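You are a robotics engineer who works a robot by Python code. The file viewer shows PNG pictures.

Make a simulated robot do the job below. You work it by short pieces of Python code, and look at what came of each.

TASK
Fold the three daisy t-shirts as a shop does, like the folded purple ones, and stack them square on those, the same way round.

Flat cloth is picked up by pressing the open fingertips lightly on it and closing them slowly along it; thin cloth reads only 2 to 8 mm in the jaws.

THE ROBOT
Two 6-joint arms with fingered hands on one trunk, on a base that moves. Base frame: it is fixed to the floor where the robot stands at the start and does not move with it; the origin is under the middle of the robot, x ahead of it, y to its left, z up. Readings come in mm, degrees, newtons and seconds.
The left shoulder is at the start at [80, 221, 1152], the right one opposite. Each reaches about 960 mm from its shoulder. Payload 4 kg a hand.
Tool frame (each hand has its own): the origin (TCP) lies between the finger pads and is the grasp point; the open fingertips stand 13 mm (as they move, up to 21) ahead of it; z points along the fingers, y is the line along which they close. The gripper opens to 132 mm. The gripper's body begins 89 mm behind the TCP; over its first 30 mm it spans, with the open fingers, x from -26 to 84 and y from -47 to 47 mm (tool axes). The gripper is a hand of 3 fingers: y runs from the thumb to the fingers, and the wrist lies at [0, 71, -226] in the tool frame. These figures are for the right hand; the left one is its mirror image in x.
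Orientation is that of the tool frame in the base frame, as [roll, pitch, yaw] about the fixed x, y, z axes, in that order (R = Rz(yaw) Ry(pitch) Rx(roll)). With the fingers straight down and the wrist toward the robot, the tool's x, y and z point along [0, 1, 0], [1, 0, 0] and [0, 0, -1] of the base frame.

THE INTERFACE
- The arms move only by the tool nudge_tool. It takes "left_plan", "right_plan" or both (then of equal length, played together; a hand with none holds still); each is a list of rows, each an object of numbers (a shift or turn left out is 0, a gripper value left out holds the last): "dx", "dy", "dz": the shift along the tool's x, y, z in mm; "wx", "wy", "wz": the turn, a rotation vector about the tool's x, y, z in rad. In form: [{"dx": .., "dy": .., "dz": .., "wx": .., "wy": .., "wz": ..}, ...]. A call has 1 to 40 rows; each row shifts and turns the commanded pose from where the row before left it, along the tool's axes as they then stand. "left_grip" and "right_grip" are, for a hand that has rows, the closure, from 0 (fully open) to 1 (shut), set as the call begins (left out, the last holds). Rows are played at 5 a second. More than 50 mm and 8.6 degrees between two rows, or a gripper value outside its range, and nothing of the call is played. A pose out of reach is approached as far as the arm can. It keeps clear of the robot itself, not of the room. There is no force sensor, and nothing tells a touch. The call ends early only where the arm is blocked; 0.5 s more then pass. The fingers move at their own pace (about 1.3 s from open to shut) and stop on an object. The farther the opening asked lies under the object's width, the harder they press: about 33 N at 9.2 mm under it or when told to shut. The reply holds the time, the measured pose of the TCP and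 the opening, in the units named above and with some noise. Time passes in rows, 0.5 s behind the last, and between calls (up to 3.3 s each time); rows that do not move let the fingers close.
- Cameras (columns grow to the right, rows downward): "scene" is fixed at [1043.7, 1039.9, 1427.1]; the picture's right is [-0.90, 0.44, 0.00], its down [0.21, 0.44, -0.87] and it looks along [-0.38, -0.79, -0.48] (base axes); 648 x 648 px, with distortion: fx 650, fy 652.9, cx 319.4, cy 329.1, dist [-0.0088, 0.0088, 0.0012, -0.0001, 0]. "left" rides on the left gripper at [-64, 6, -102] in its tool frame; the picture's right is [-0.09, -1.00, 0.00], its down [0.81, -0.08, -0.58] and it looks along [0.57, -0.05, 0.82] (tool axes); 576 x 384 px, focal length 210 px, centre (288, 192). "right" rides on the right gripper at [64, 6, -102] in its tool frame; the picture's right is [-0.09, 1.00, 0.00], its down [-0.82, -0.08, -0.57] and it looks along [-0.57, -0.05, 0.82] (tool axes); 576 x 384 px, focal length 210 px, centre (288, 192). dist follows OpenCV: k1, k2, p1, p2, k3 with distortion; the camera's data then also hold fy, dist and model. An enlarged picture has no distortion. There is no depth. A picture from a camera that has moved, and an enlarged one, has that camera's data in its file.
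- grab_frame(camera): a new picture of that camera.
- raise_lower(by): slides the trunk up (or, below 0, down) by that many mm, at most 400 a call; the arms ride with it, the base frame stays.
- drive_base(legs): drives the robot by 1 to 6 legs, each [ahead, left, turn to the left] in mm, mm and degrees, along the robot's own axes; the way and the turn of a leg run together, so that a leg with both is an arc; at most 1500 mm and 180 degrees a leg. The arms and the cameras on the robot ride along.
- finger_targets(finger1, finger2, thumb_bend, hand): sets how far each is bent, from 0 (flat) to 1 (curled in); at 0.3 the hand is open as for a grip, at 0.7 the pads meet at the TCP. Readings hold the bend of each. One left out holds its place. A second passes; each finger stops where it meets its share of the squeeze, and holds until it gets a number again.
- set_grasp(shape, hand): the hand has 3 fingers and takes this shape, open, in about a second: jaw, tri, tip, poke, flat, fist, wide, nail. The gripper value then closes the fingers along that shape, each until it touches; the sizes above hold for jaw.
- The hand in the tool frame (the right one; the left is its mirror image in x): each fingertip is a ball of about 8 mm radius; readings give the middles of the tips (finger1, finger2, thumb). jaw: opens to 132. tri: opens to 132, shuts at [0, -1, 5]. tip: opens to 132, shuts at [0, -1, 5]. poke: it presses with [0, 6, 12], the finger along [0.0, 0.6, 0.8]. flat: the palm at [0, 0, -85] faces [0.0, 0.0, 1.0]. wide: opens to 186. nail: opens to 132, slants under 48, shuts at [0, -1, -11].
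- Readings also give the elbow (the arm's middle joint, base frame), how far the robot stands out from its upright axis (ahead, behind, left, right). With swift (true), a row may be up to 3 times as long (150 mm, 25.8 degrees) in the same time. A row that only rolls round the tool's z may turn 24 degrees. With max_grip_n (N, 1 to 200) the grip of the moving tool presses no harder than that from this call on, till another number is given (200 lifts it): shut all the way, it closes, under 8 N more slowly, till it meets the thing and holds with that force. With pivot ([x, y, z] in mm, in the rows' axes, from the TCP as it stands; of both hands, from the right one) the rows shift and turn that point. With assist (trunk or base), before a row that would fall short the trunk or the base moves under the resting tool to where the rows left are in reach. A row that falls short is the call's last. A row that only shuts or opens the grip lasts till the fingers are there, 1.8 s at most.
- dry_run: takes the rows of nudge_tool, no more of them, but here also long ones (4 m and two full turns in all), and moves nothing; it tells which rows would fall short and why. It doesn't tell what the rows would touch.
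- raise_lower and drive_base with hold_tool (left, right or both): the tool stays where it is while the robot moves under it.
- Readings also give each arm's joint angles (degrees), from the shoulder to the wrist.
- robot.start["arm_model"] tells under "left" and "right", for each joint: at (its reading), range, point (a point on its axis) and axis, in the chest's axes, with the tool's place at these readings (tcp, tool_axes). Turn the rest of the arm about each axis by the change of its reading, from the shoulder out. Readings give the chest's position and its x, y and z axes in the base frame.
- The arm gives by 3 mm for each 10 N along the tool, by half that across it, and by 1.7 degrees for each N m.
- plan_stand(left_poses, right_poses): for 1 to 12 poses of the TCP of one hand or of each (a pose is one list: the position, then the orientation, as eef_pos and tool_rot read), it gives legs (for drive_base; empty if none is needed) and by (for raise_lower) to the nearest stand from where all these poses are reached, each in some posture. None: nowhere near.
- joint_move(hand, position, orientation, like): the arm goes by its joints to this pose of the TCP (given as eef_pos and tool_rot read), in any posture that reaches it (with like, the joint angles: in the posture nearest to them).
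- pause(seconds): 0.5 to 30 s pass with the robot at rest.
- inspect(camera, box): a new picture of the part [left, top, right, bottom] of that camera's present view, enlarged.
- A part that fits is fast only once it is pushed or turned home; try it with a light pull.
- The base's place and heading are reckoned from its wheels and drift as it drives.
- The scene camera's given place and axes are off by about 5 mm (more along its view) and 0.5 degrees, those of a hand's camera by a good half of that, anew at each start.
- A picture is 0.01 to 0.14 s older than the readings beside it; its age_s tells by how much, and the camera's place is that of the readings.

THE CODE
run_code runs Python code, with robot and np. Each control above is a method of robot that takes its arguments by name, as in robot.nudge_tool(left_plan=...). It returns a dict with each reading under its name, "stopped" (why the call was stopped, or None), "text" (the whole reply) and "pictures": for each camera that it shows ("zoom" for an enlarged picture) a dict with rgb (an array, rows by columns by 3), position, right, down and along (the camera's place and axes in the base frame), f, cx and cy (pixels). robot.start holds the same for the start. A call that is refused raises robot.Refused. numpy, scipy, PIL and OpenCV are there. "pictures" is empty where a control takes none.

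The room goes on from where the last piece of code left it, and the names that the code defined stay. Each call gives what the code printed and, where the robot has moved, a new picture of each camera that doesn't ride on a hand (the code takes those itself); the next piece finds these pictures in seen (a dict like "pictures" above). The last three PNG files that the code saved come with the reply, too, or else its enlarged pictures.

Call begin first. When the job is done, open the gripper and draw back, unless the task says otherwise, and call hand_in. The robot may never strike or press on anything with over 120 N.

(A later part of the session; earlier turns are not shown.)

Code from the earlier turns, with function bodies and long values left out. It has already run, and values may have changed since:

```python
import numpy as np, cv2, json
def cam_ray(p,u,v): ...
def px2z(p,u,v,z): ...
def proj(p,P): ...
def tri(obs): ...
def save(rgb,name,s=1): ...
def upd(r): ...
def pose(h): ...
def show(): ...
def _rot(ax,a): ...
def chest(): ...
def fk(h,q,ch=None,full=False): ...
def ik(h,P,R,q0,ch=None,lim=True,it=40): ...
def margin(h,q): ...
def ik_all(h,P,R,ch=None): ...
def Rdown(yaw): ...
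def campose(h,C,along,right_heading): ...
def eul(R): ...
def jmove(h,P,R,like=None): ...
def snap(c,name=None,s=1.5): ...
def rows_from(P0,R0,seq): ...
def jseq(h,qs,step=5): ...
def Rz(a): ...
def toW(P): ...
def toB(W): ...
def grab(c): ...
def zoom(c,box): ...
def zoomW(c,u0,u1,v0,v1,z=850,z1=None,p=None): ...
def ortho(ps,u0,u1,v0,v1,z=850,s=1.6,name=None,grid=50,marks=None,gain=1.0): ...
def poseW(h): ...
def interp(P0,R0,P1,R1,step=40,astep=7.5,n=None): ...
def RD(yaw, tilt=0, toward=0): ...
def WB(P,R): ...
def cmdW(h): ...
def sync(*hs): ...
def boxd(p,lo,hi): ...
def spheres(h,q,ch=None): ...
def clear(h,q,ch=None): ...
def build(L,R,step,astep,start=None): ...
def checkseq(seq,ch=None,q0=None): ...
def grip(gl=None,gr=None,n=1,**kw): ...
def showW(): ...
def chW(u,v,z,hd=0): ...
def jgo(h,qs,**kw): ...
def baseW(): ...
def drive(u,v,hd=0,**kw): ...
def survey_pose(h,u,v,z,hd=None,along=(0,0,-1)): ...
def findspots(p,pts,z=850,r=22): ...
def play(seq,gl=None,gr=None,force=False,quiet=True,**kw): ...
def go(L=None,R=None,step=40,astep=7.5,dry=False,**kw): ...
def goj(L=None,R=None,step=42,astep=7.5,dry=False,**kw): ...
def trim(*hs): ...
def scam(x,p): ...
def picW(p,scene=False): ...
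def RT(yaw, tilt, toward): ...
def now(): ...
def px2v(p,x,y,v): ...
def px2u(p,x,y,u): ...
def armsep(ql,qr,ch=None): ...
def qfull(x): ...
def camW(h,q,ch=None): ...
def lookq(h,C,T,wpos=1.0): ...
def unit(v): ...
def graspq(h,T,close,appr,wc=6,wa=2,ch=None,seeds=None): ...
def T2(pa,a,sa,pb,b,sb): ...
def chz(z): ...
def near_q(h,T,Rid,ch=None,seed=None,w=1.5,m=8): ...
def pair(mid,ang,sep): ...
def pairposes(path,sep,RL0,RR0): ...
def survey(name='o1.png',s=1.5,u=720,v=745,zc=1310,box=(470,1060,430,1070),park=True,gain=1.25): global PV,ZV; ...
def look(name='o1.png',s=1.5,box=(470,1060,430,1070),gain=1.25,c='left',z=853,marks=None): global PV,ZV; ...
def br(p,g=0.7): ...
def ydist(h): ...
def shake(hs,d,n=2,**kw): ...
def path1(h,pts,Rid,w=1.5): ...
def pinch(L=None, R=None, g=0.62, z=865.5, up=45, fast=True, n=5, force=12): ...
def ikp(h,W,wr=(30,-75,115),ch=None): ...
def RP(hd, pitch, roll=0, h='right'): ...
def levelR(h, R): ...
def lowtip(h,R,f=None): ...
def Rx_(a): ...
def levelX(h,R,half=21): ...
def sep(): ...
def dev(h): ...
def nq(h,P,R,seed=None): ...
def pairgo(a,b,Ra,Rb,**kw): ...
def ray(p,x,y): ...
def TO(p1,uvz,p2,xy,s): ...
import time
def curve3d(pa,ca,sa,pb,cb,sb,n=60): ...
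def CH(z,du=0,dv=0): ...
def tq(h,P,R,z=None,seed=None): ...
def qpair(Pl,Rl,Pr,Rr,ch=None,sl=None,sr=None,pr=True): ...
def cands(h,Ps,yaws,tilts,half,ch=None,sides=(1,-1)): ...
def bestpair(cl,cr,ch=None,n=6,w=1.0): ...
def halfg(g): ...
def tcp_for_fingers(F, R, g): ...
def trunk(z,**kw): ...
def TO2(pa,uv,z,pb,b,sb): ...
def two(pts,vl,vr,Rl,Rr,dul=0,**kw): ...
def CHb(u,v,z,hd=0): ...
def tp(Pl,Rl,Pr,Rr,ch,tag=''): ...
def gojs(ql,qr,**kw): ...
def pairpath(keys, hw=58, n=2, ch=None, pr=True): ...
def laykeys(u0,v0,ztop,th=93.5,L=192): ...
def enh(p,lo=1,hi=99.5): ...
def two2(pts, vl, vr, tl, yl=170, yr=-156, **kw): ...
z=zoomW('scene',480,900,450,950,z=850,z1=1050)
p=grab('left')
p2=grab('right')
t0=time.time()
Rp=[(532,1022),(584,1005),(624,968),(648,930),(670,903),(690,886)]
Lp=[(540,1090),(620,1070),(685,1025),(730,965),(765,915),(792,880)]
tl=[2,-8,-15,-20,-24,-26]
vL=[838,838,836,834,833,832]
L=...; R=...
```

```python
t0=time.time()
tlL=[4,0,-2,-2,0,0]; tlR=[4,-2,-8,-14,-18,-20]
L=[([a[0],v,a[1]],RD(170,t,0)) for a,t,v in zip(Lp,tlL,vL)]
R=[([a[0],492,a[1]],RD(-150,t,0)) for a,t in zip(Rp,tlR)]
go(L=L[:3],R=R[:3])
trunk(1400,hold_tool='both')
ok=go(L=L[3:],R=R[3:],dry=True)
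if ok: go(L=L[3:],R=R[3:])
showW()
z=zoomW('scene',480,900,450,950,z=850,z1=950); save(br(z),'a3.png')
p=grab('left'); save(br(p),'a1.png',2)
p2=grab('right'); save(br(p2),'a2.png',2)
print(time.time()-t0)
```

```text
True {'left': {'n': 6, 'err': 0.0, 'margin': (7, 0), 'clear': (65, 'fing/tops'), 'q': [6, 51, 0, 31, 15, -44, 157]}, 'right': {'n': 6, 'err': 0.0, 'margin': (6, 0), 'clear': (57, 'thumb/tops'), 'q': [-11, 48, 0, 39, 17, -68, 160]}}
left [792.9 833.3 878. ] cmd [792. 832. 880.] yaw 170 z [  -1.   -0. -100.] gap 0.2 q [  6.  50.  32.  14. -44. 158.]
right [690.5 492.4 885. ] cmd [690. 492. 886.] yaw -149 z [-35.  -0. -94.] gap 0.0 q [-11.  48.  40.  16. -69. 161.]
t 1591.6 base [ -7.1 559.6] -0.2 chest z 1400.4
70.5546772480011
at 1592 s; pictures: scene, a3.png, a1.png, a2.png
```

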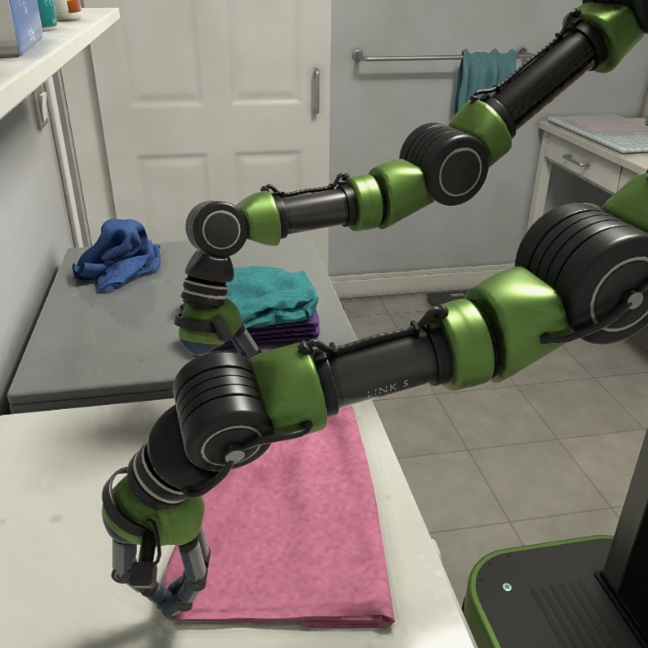

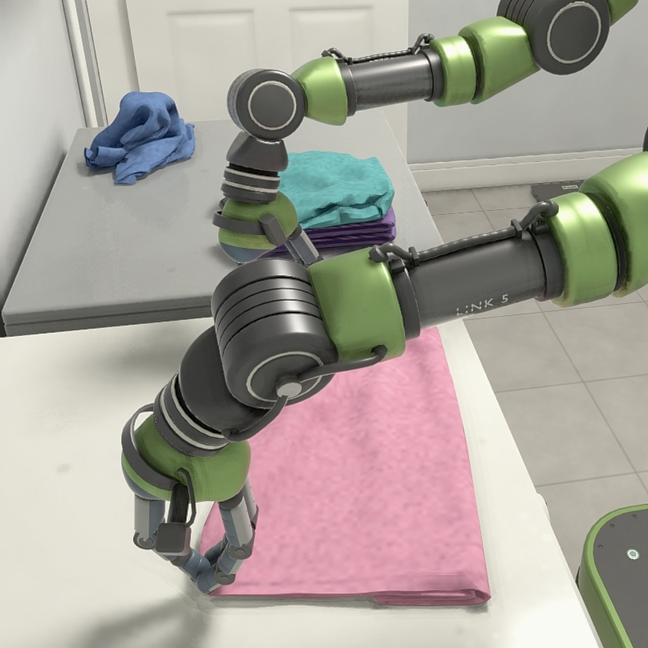

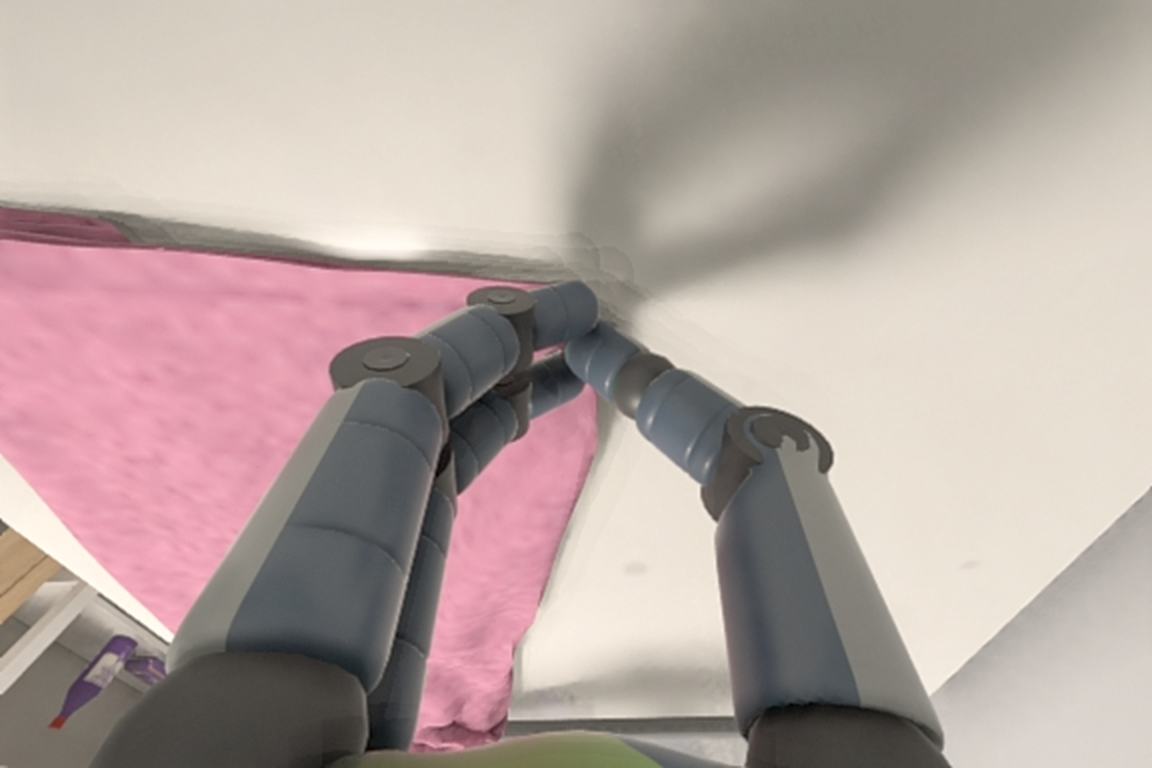

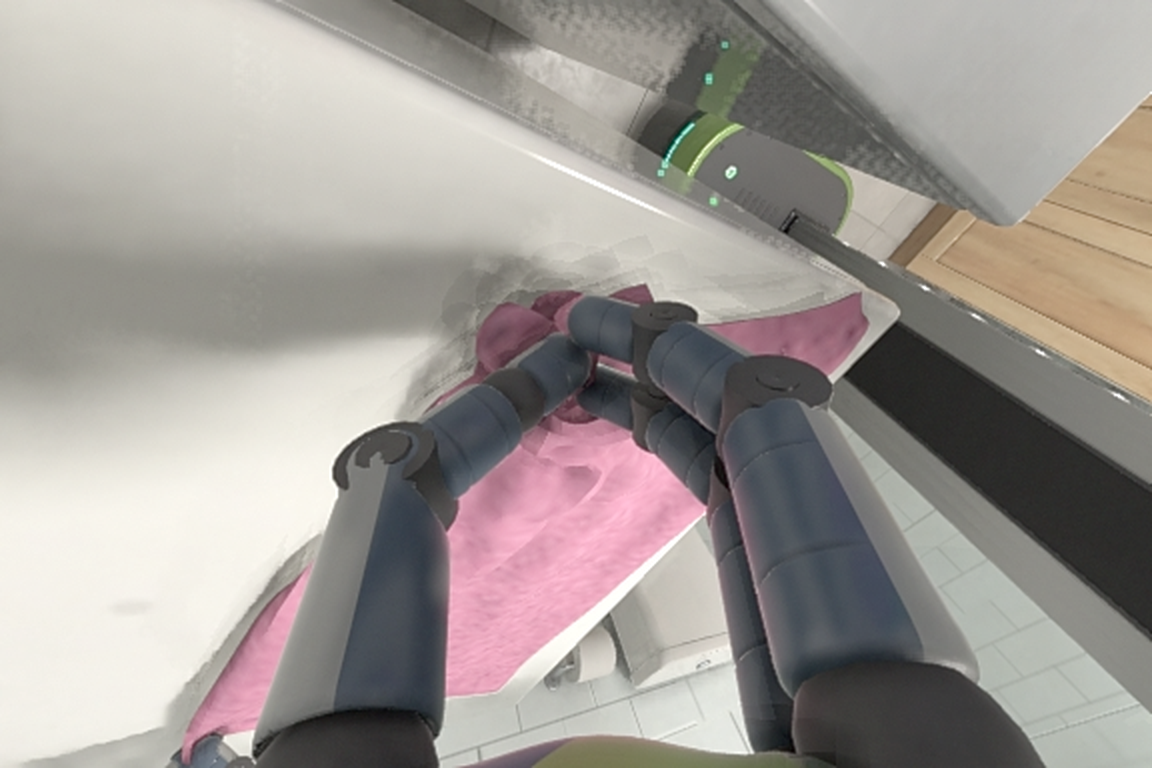

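```python
t0=time.time()
grip(gl=0.74,n=3)
go(L=[([790,835,930],RD(170,0,0)),([730,835,1010],RD(170,0,0))])
showW()
p=grab('left'); save(br(p),'a1.png',2)
z=zoomW('scene',500,860,450,900,z=850,z1=900); save(br(z),'a3.png')
o=ortho([p],480,880,430,930,z=858,s=1.8,name='a2.png')
print(time.time()-t0)
```

```text
left [ 730.4  834.  1010.3] cmd [ 730.  835. 1010.] yaw 170 z [  -0.   -0. -100.] gap 34.5 q [  7.  37.  78.  11. -77. 165.]
right [690.7 492.1 885.5] cmd [690. 492. 886.] yaw -149 z [-35.  -0. -94.] gap 0.0 q [-11.  48.  40.  16. -69. 161.]
t 1595.4 base [ -7.1 559.6] -0.2 chest z 1400.7
42.71724724769592
at 1595 s; pictures: scene, a1.png, a3.png, a2.png
```

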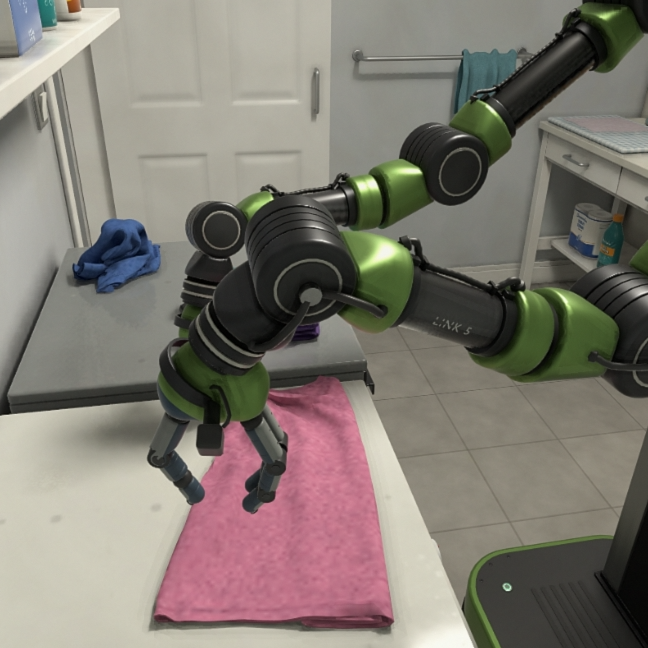

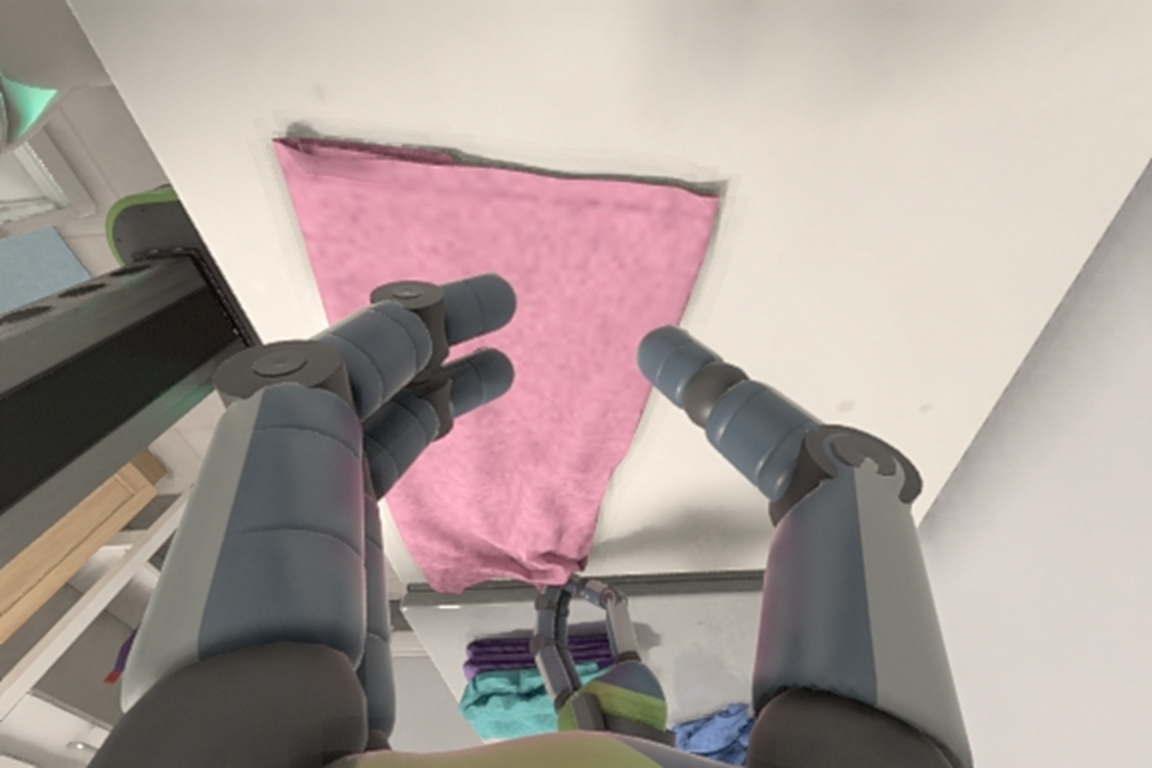

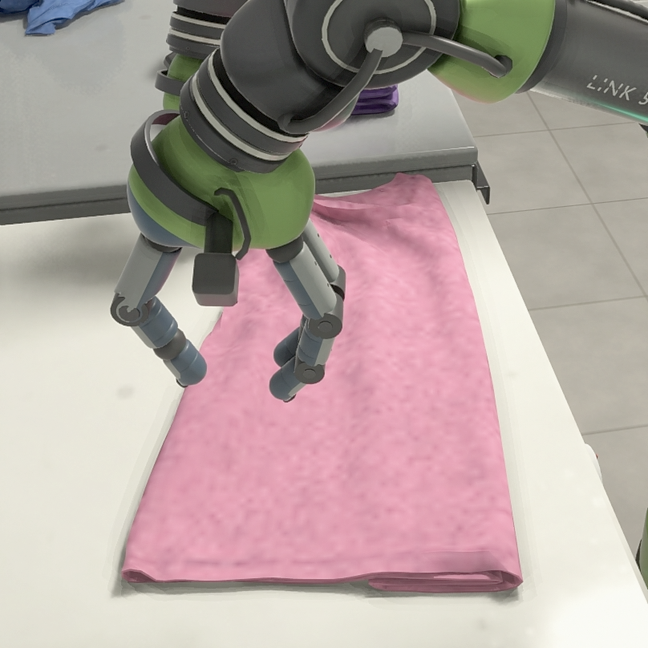

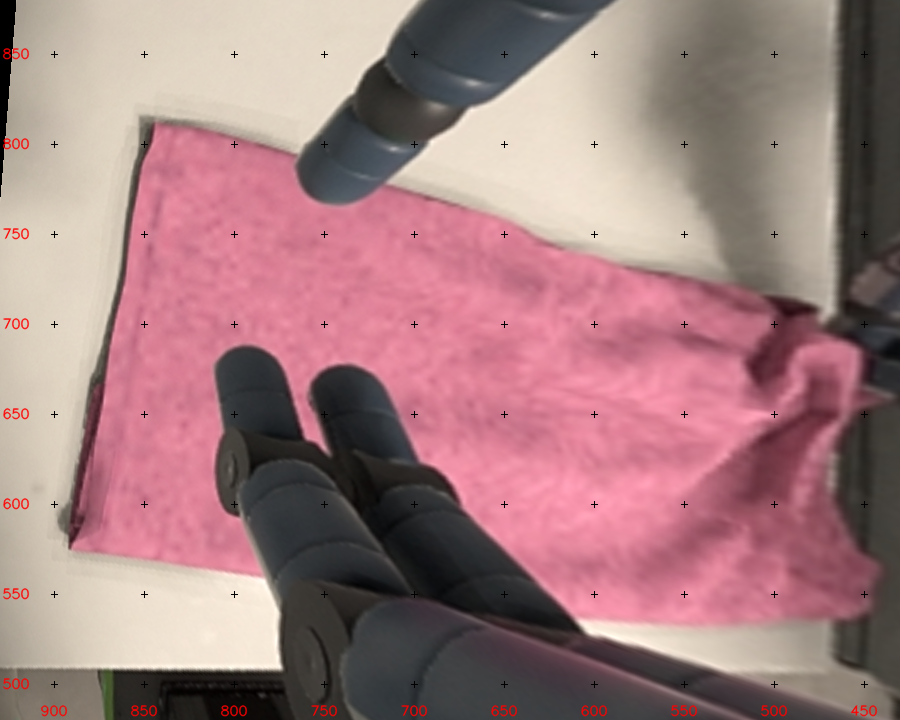

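```python
t0=time.time()
pinch(L=(733,829,RD(170),864.5),g=0.74,up=40,force=18)
go(L=[([722,830,915],RD(170,0,0))],R=[([672,493,915],RD(-150,-16,0))])
print(ydist('left'),ydist('right'))
showW()
z=zoomW('scene',500,860,600,900,z=850,z1=950); save(br(z),'a3.png')
p=grab('left'); save(br(p),'a1.png',2)
print(time.time()-t0)
```

```text
left [731.1 830.4 867.3] [15.2 18.4] 0.0
[12.6 13.5] [10.2 10.4]
left [721.3 829.2 915.9] cmd [722. 830. 915.] yaw 170 z [  -0.   -0. -100.] gap 0.0 q [  6.  32.  71.  11. -64. 163.]
right [672.2 493.9 915.5] cmd [672. 493. 915.] yaw -149 z [-28.  -0. -96.] gap 0.0 q [-11.  39.  61.  15. -76. 164.]
t 1601.1 base [ -7.1 559.6] -0.2 chest z 1401.1
81.49642419815063
at 1601 s; pictures: scene, a3.png, a1.png
```

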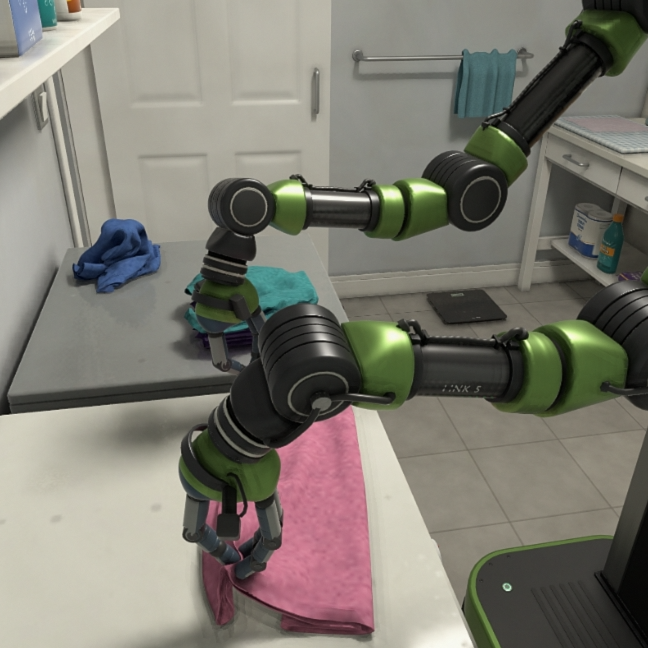

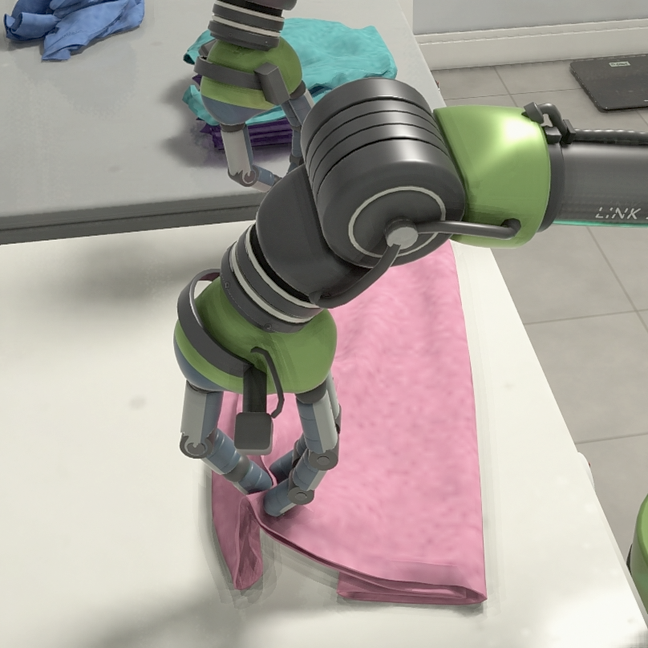

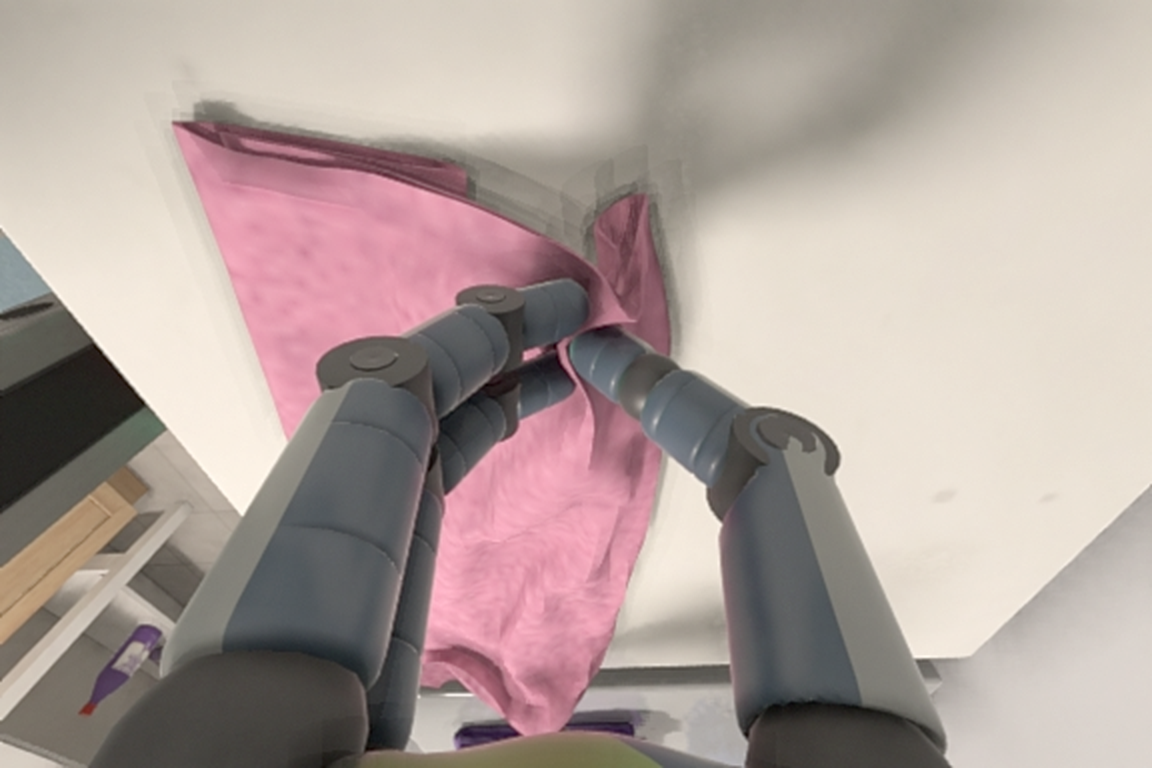

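```python
t0=time.time()
print(np.round(px2z(p,175/2,122/2,862)),np.round(px2z(p,465/2,165/2,855)))
L=[([680,835,965],RD(170,0,0)),([625,842,1008],RD(170,2,0))]
R=[([630,498,968],RD(-150,-8,0)),([578,502,1010],RD(-150,0,0))]
if go(L=L,R=R,dry=True): go(L=L,R=R)
print(ydist('left'),ydist('right'))
z=zoomW('scene',500,860,450,900,z=850,z1=1000); save(br(z),'a3.png')
p=grab('left'); save(br(p),'a1.png',2)
p2=grab('right'); save(br(p2),'a2.png',2)
print(time.time()-t0)
```

```text
[601. 896. 862.] [688. 876. 855.]
True {'left': {'n': 4, 'err': 0.0, 'margin': (8, 1), 'clear': (125, 'fing/tops'), 'q': [9, 22, 0, 103, 12, -85, 164]}, 'right': {'n': 4, 'err': 0.0, 'margin': (3, 3), 'clear': (120, 'thumb/tops'), 'q': [-16, 20, 0, 107, 9, -88, 169]}}
[12.6 13.5] [10.2 10.4]
33.60130596160889
at 1604 s; pictures: scene, a3.png, a1.png, a2.png
```

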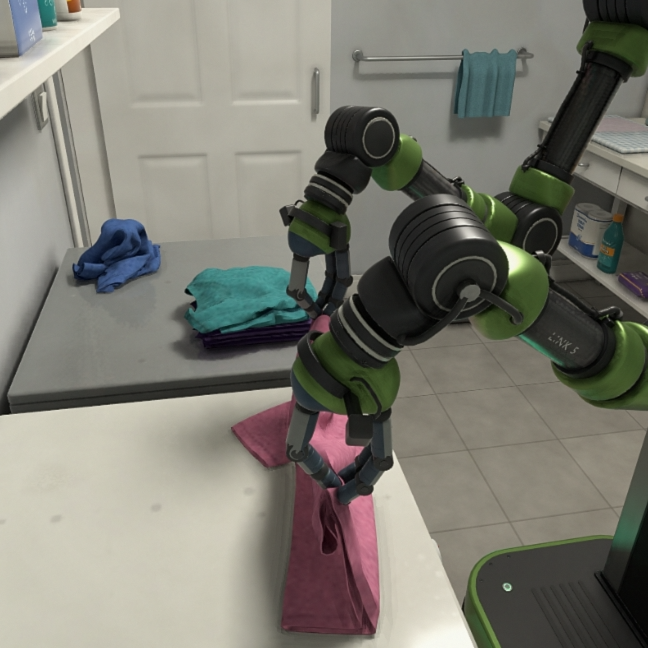

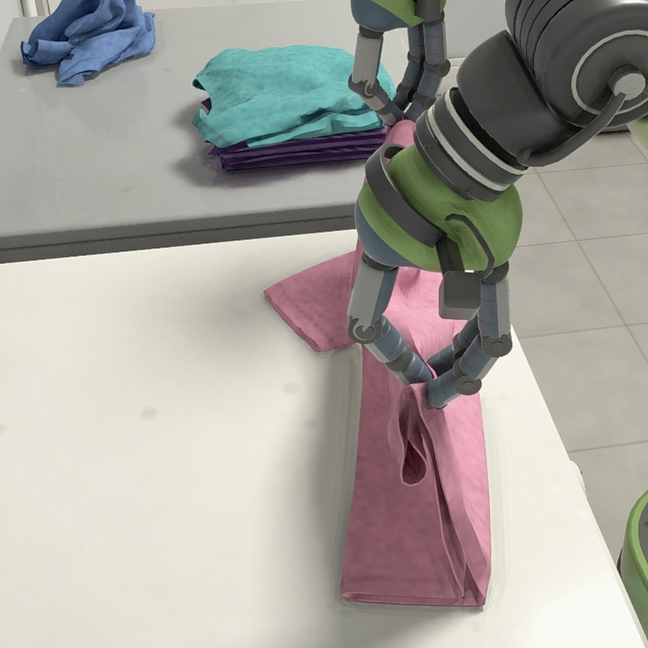

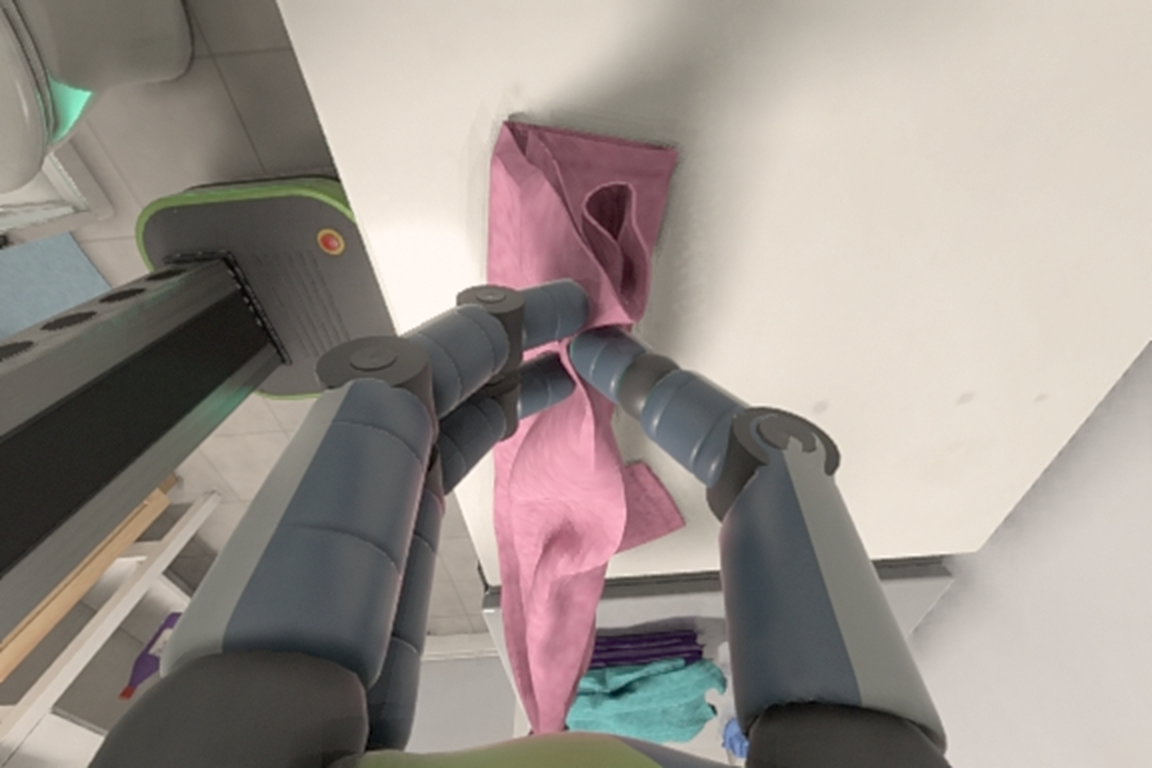

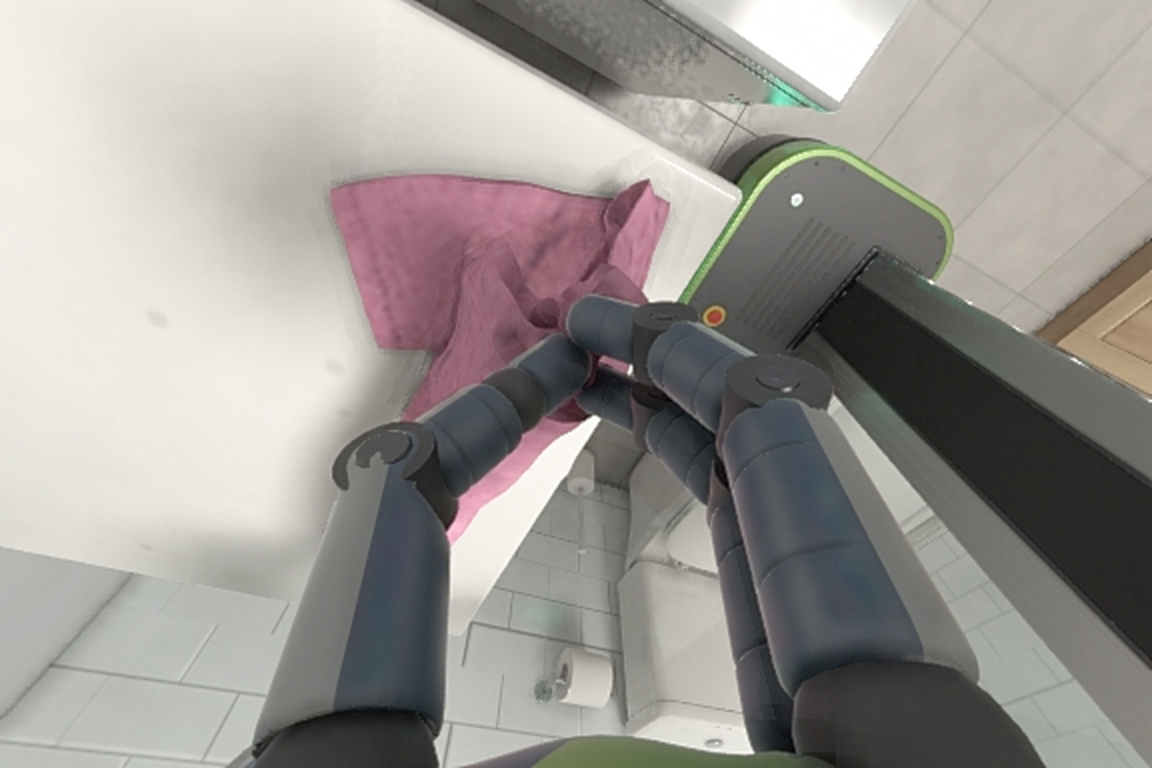

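```python
print('hem seam',np.round(px2z(p,678/2,150/2,855)),'near corner',np.round(px2z(p,505/2,122/2,858)))
print('armpit',np.round(px2z(z,360,347,855)),np.round(px2z(p2,430/2,351/2,855)),'cuff',np.round(px2z(p2,332/2,190/2,856)),np.round(px2z(z,265,293,856)),np.round(px2z(p2,380/2,347/2,855)))
print('collar',np.round(px2z(p2,650/2,181/2,885)),np.round(px2z(p2,668/2,205/2,872)),np.round(px2z(p2,640/2,295/2,865)),np.round(px2z(p2,450/2,545/2,865)))
```

```text
hem seam [687. 876. 855.] near corner [597. 897. 858.]
armpit [633. 638. 855.] [636. 626. 855.] cuff [710. 544. 856.] [709. 550. 856.] [668. 637. 855.]
collar [556. 464. 885.] [539. 471. 872.] [525. 524. 865.] [565. 831. 865.]
at 1604 s; pictures: none, as the robot has not moved
```

```python
t0=time.time()
Lp=[(668,838,975),(690,835,938),(716,832,912),(738,829,896),(754,827,884)]
Rp=[(612,499,978),(638,496,940),(660,494,914),(678,492,897),(694,490,886)]
L=[(list(a),RD(170,t,0)) for a,t in zip(Lp,[-2,-6,-10,-12,-12])]
R=[(list(a),RD(-150,t,0)) for a,t in zip(Rp,[-6,-12,-16,-20,-22])]
if go(L=L,R=R,dry=True): go(L=L,R=R)
print(ydist('left'),ydist('right'))
z=zoomW('scene',500,860,450,900,z=850,z1=1000); save(br(z),'a3.png')
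p=grab('left'); save(br(p),'a1.png',2)
p2=grab('right'); save(br(p2),'a2.png',2)
print(time.time()-t0)
```

```text
True {'left': {'n': 7, 'err': 0.0, 'margin': (8, 0), 'clear': (61, 'thumb/tops'), 'q': [5, 54, 0, 27, 11, -54, 161]}, 'right': {'n': 7, 'err': 0.0, 'margin': (4, 0), 'clear': (55, 'thumb/tops'), 'q': [-10, 53, 0, 29, 18, -65, 159]}}
[12.6 13.5] [10.2 10.4]
31.05428910255432
at 1606 s; pictures: scene, a3.png, a1.png, a2.png
```

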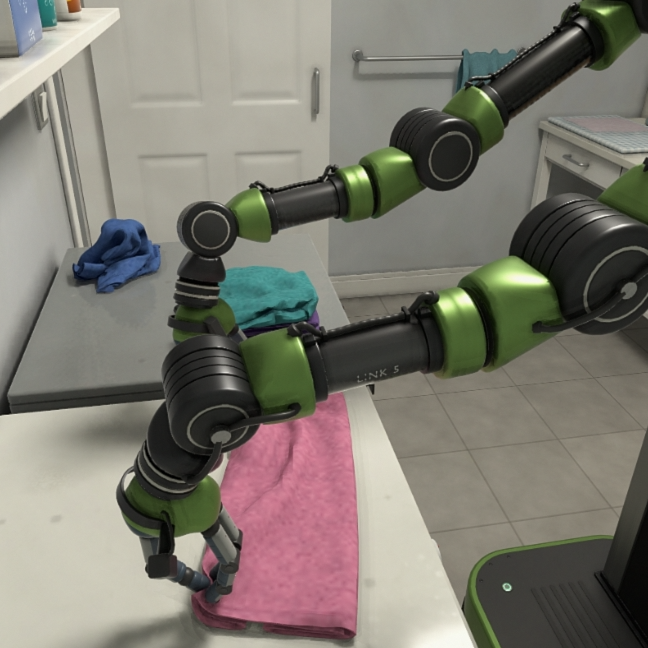

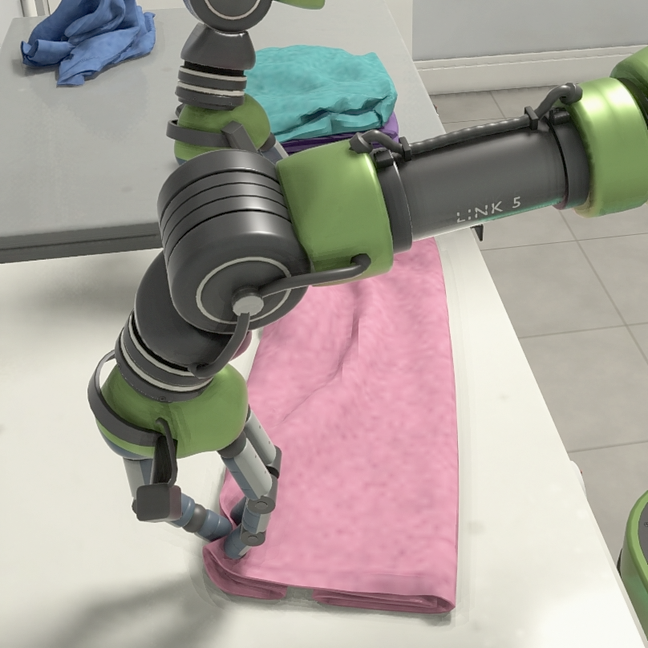

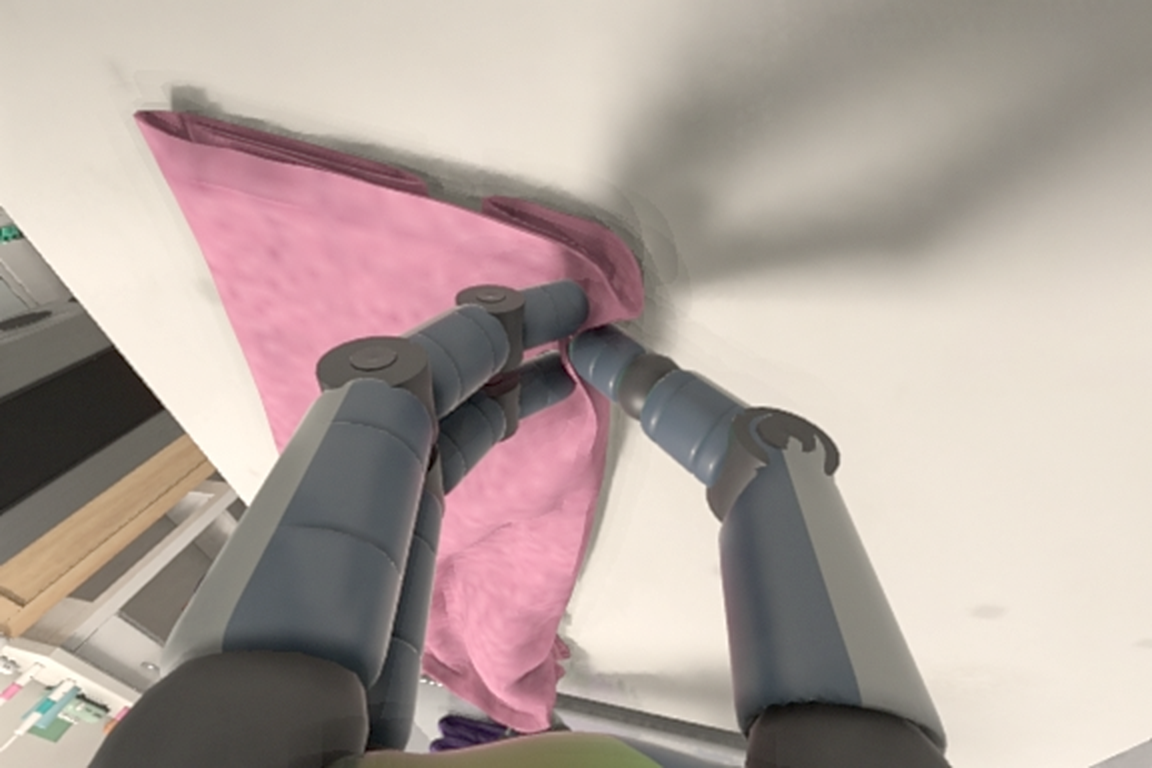

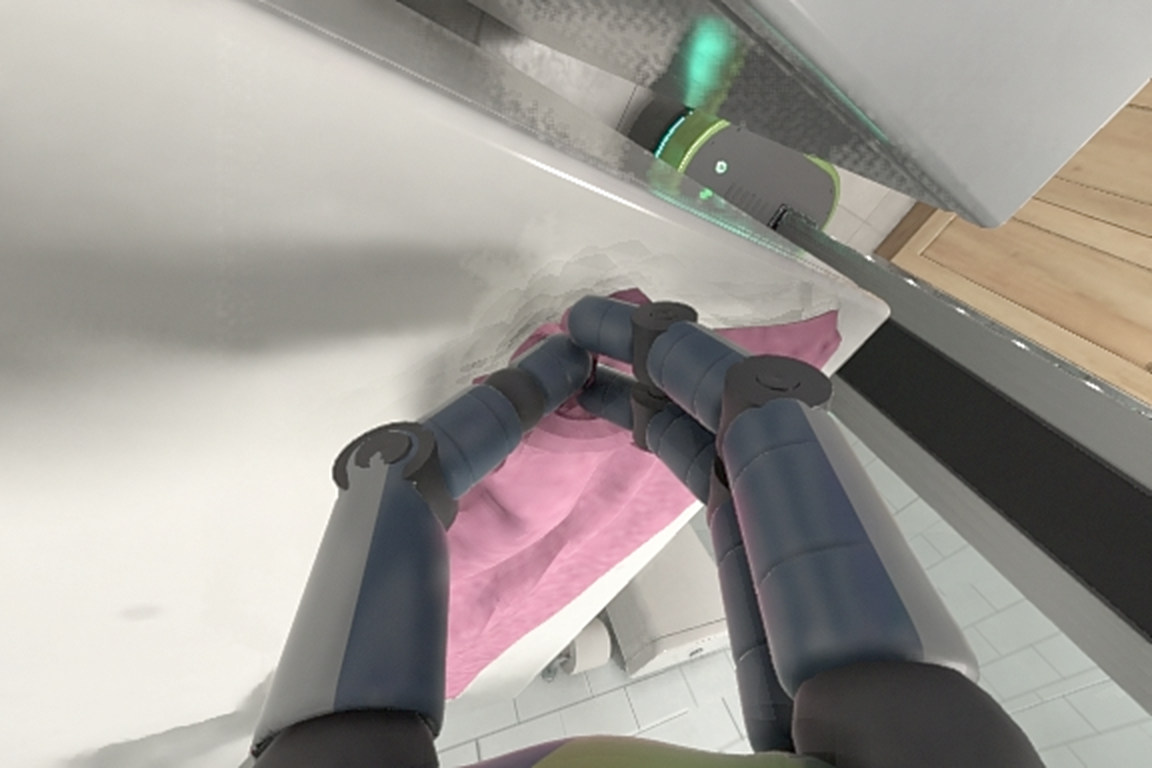

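```python
t0=time.time()
L=[([760,840,884],RD(170,-8,0)),([768,853,882],RD(170,-6,0))]
R=[([722,498,886],RD(-150,-14,0)),([752,506,884],RD(-150,-6,0))]
if go(L=L,R=R,dry=True): go(L=L,R=R,step=15)
print(ydist('left'),ydist('right'))
z=zoomW('scene',500,860,450,900,z=850,z1=1000); save(br(z),'a3.png')
p=grab('left'); save(br(p),'a1.png',2)
p2=grab('right'); save(br(p2),'a2.png',2)
print(time.time()-t0)
```

```text
True {'left': {'n': 4, 'err': 0.0, 'margin': (11, 0), 'clear': (63, 'thumb/tops'), 'q': [8, 50, 0, 33, 13, -52, 158]}, 'right': {'n': 4, 'err': 0.0, 'margin': (13, 0), 'clear': (59, 'thumb/tops'), 'q': [-12, 51, 0, 33, 16, -52, 156]}}
[12.6 13.5] [10.2 10.4]
74.1185450553894
at 1608 s; pictures: scene, a3.png, a1.png, a2.png
```

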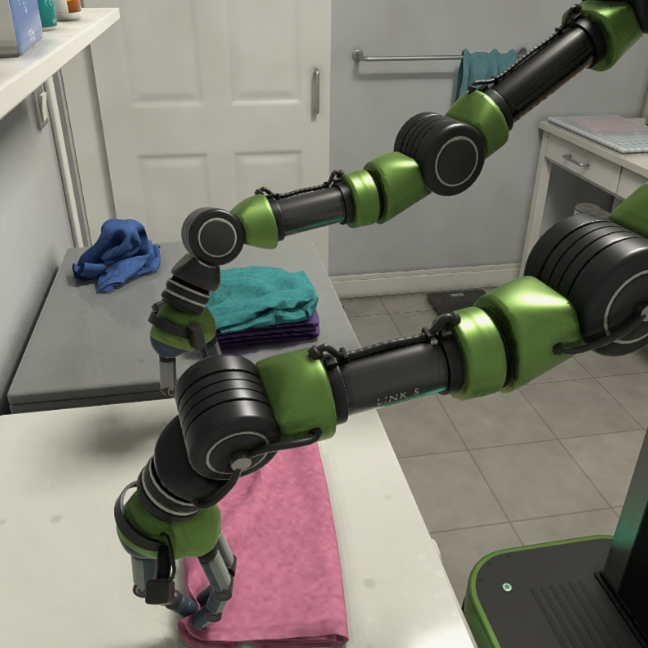

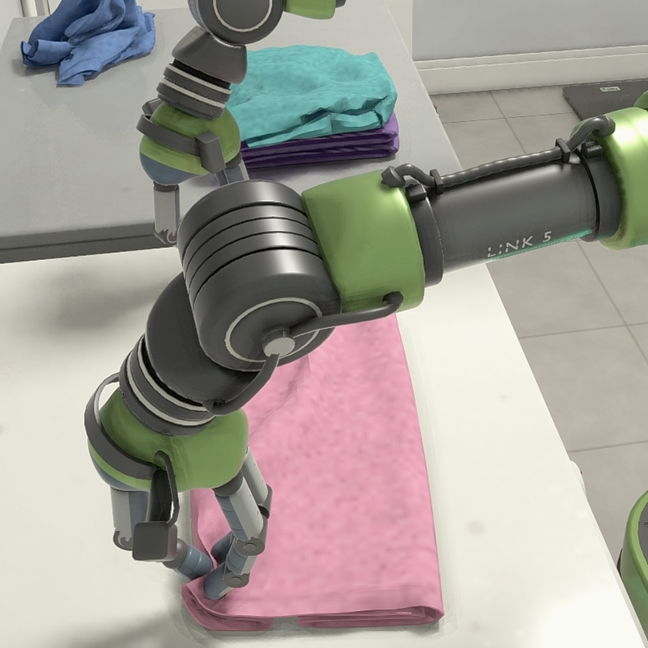

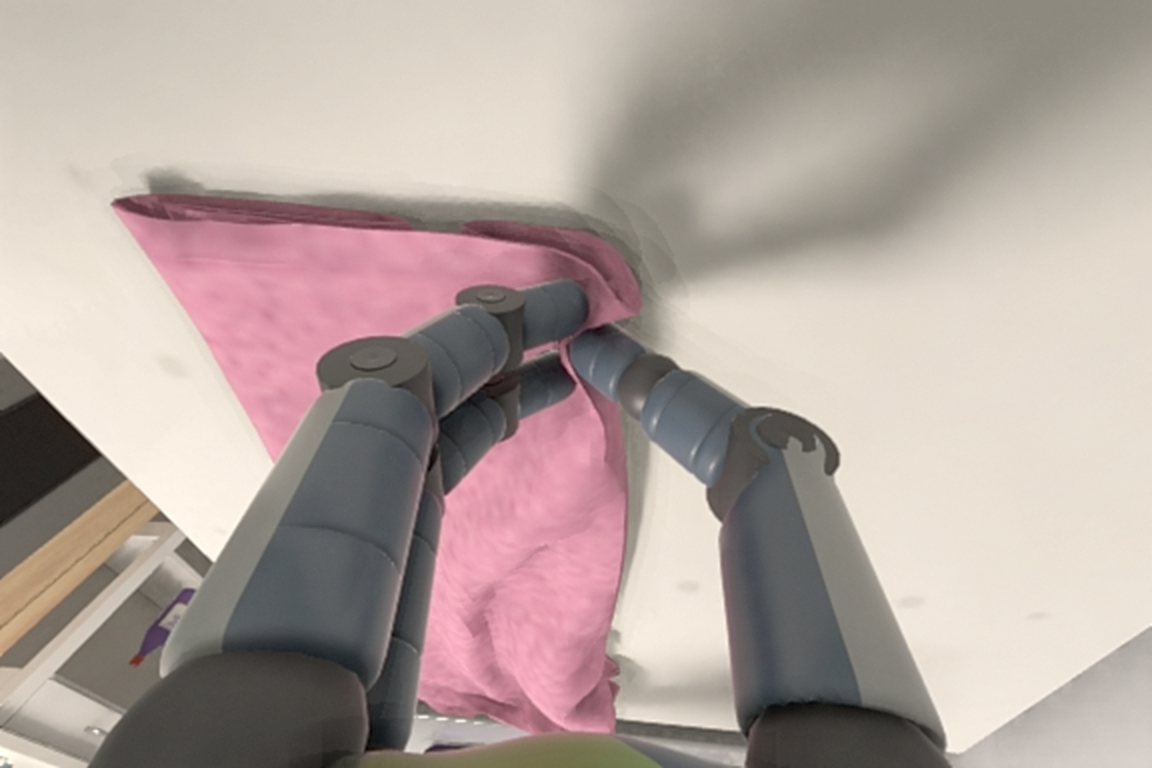

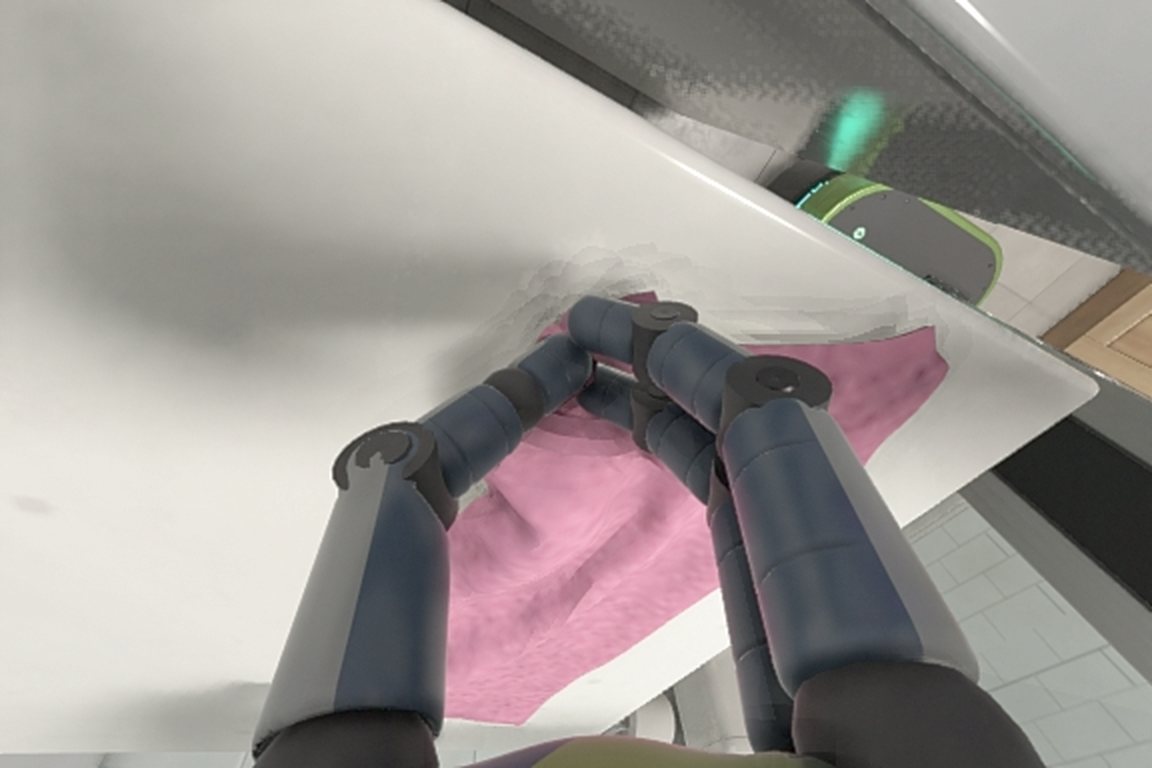

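```python
t0=time.time()
grip(gl=0.75,gr=0.75,n=3)
go(L=[([768,853,925],RD(170,-6,0)),([730,850,1000],RD(170,0,0))],R=[([752,506,925],RD(-150,-6,0)),([700,480,1000],RD(-150,0,0))])
trunk(1490)
ql=near_q('left',[680,720,1200],RD(100,35,0)); qr=near_q('right',[600,380,1030],RD(-120,15,20))
print(ql,qr)
print(time.time()-t0)
```

```text
(array([  1.1,  24.6,   0. , 110.1,  39.8, -91.3, 103.3]), array([[-0.8, -0.1,  0.6],
       [-0.2,  1. ,  0. ],
       [-0.6, -0.1, -0.8]]), np.float64(2.0257101602507755e-05), np.float64(0.2577001941954035)) (array([  5.1,  10.8,   0. , 103.6,  41.8, -81.7, 117.4]), array([[ 0.8, -0.5,  0.2],
       [-0.5, -0.9,  0.1],
       [ 0.2, -0.2, -1. ]]), np.float64(1.4624647770439184e-05), np.float64(0.17047775297618722))
54.83966827392578
at 1615 s; pictures: scene
```

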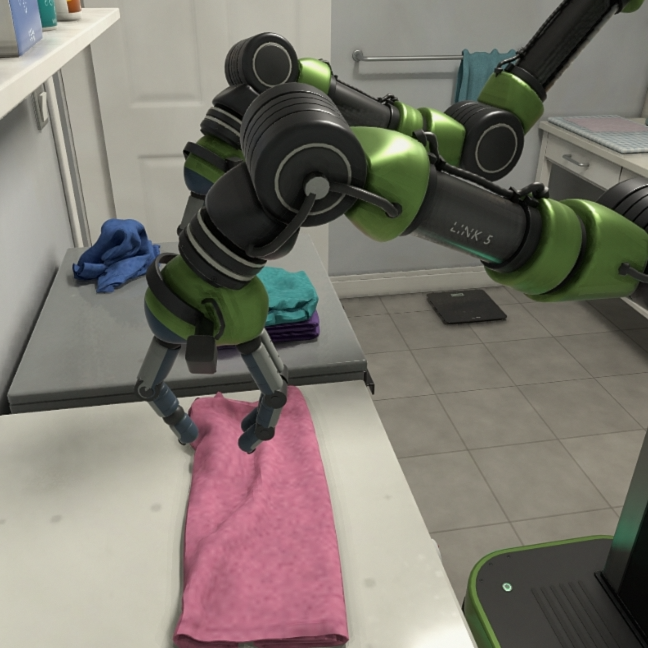

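```python
t0=time.time()
gojs(ql[0],qr[0],gl=0.0,gr=0.68)
look('o1.png',2.0,(540,860,420,940),z=868)
z=zoomW('scene',560,820,450,900,z=850,z1=900); save(br(z),'a3.png')
showW()
print(time.time()-t0)
```

```text
sep (254, 'thumb/hand')
left [ 679.3  720.  1201.2] cmd [ 680.  720. 1200.] yaw 98 z [ 57.  -0. -82.] gap 131.0 q [  1.  25. 111.  40. -92. 104.]
right [ 599.8  381.1 1032.3] cmd [ 600.  380. 1030.] yaw -119 z [ 25.   8. -96.] gap 42.4 q [  5.  10. 105.  41. -82. 118.]
t 1617.5 base [ -7.1 559.6] -0.2 chest z 1486.6
13.191447019577026
at 1617 s; pictures: scene, o1.png, a3.png
```

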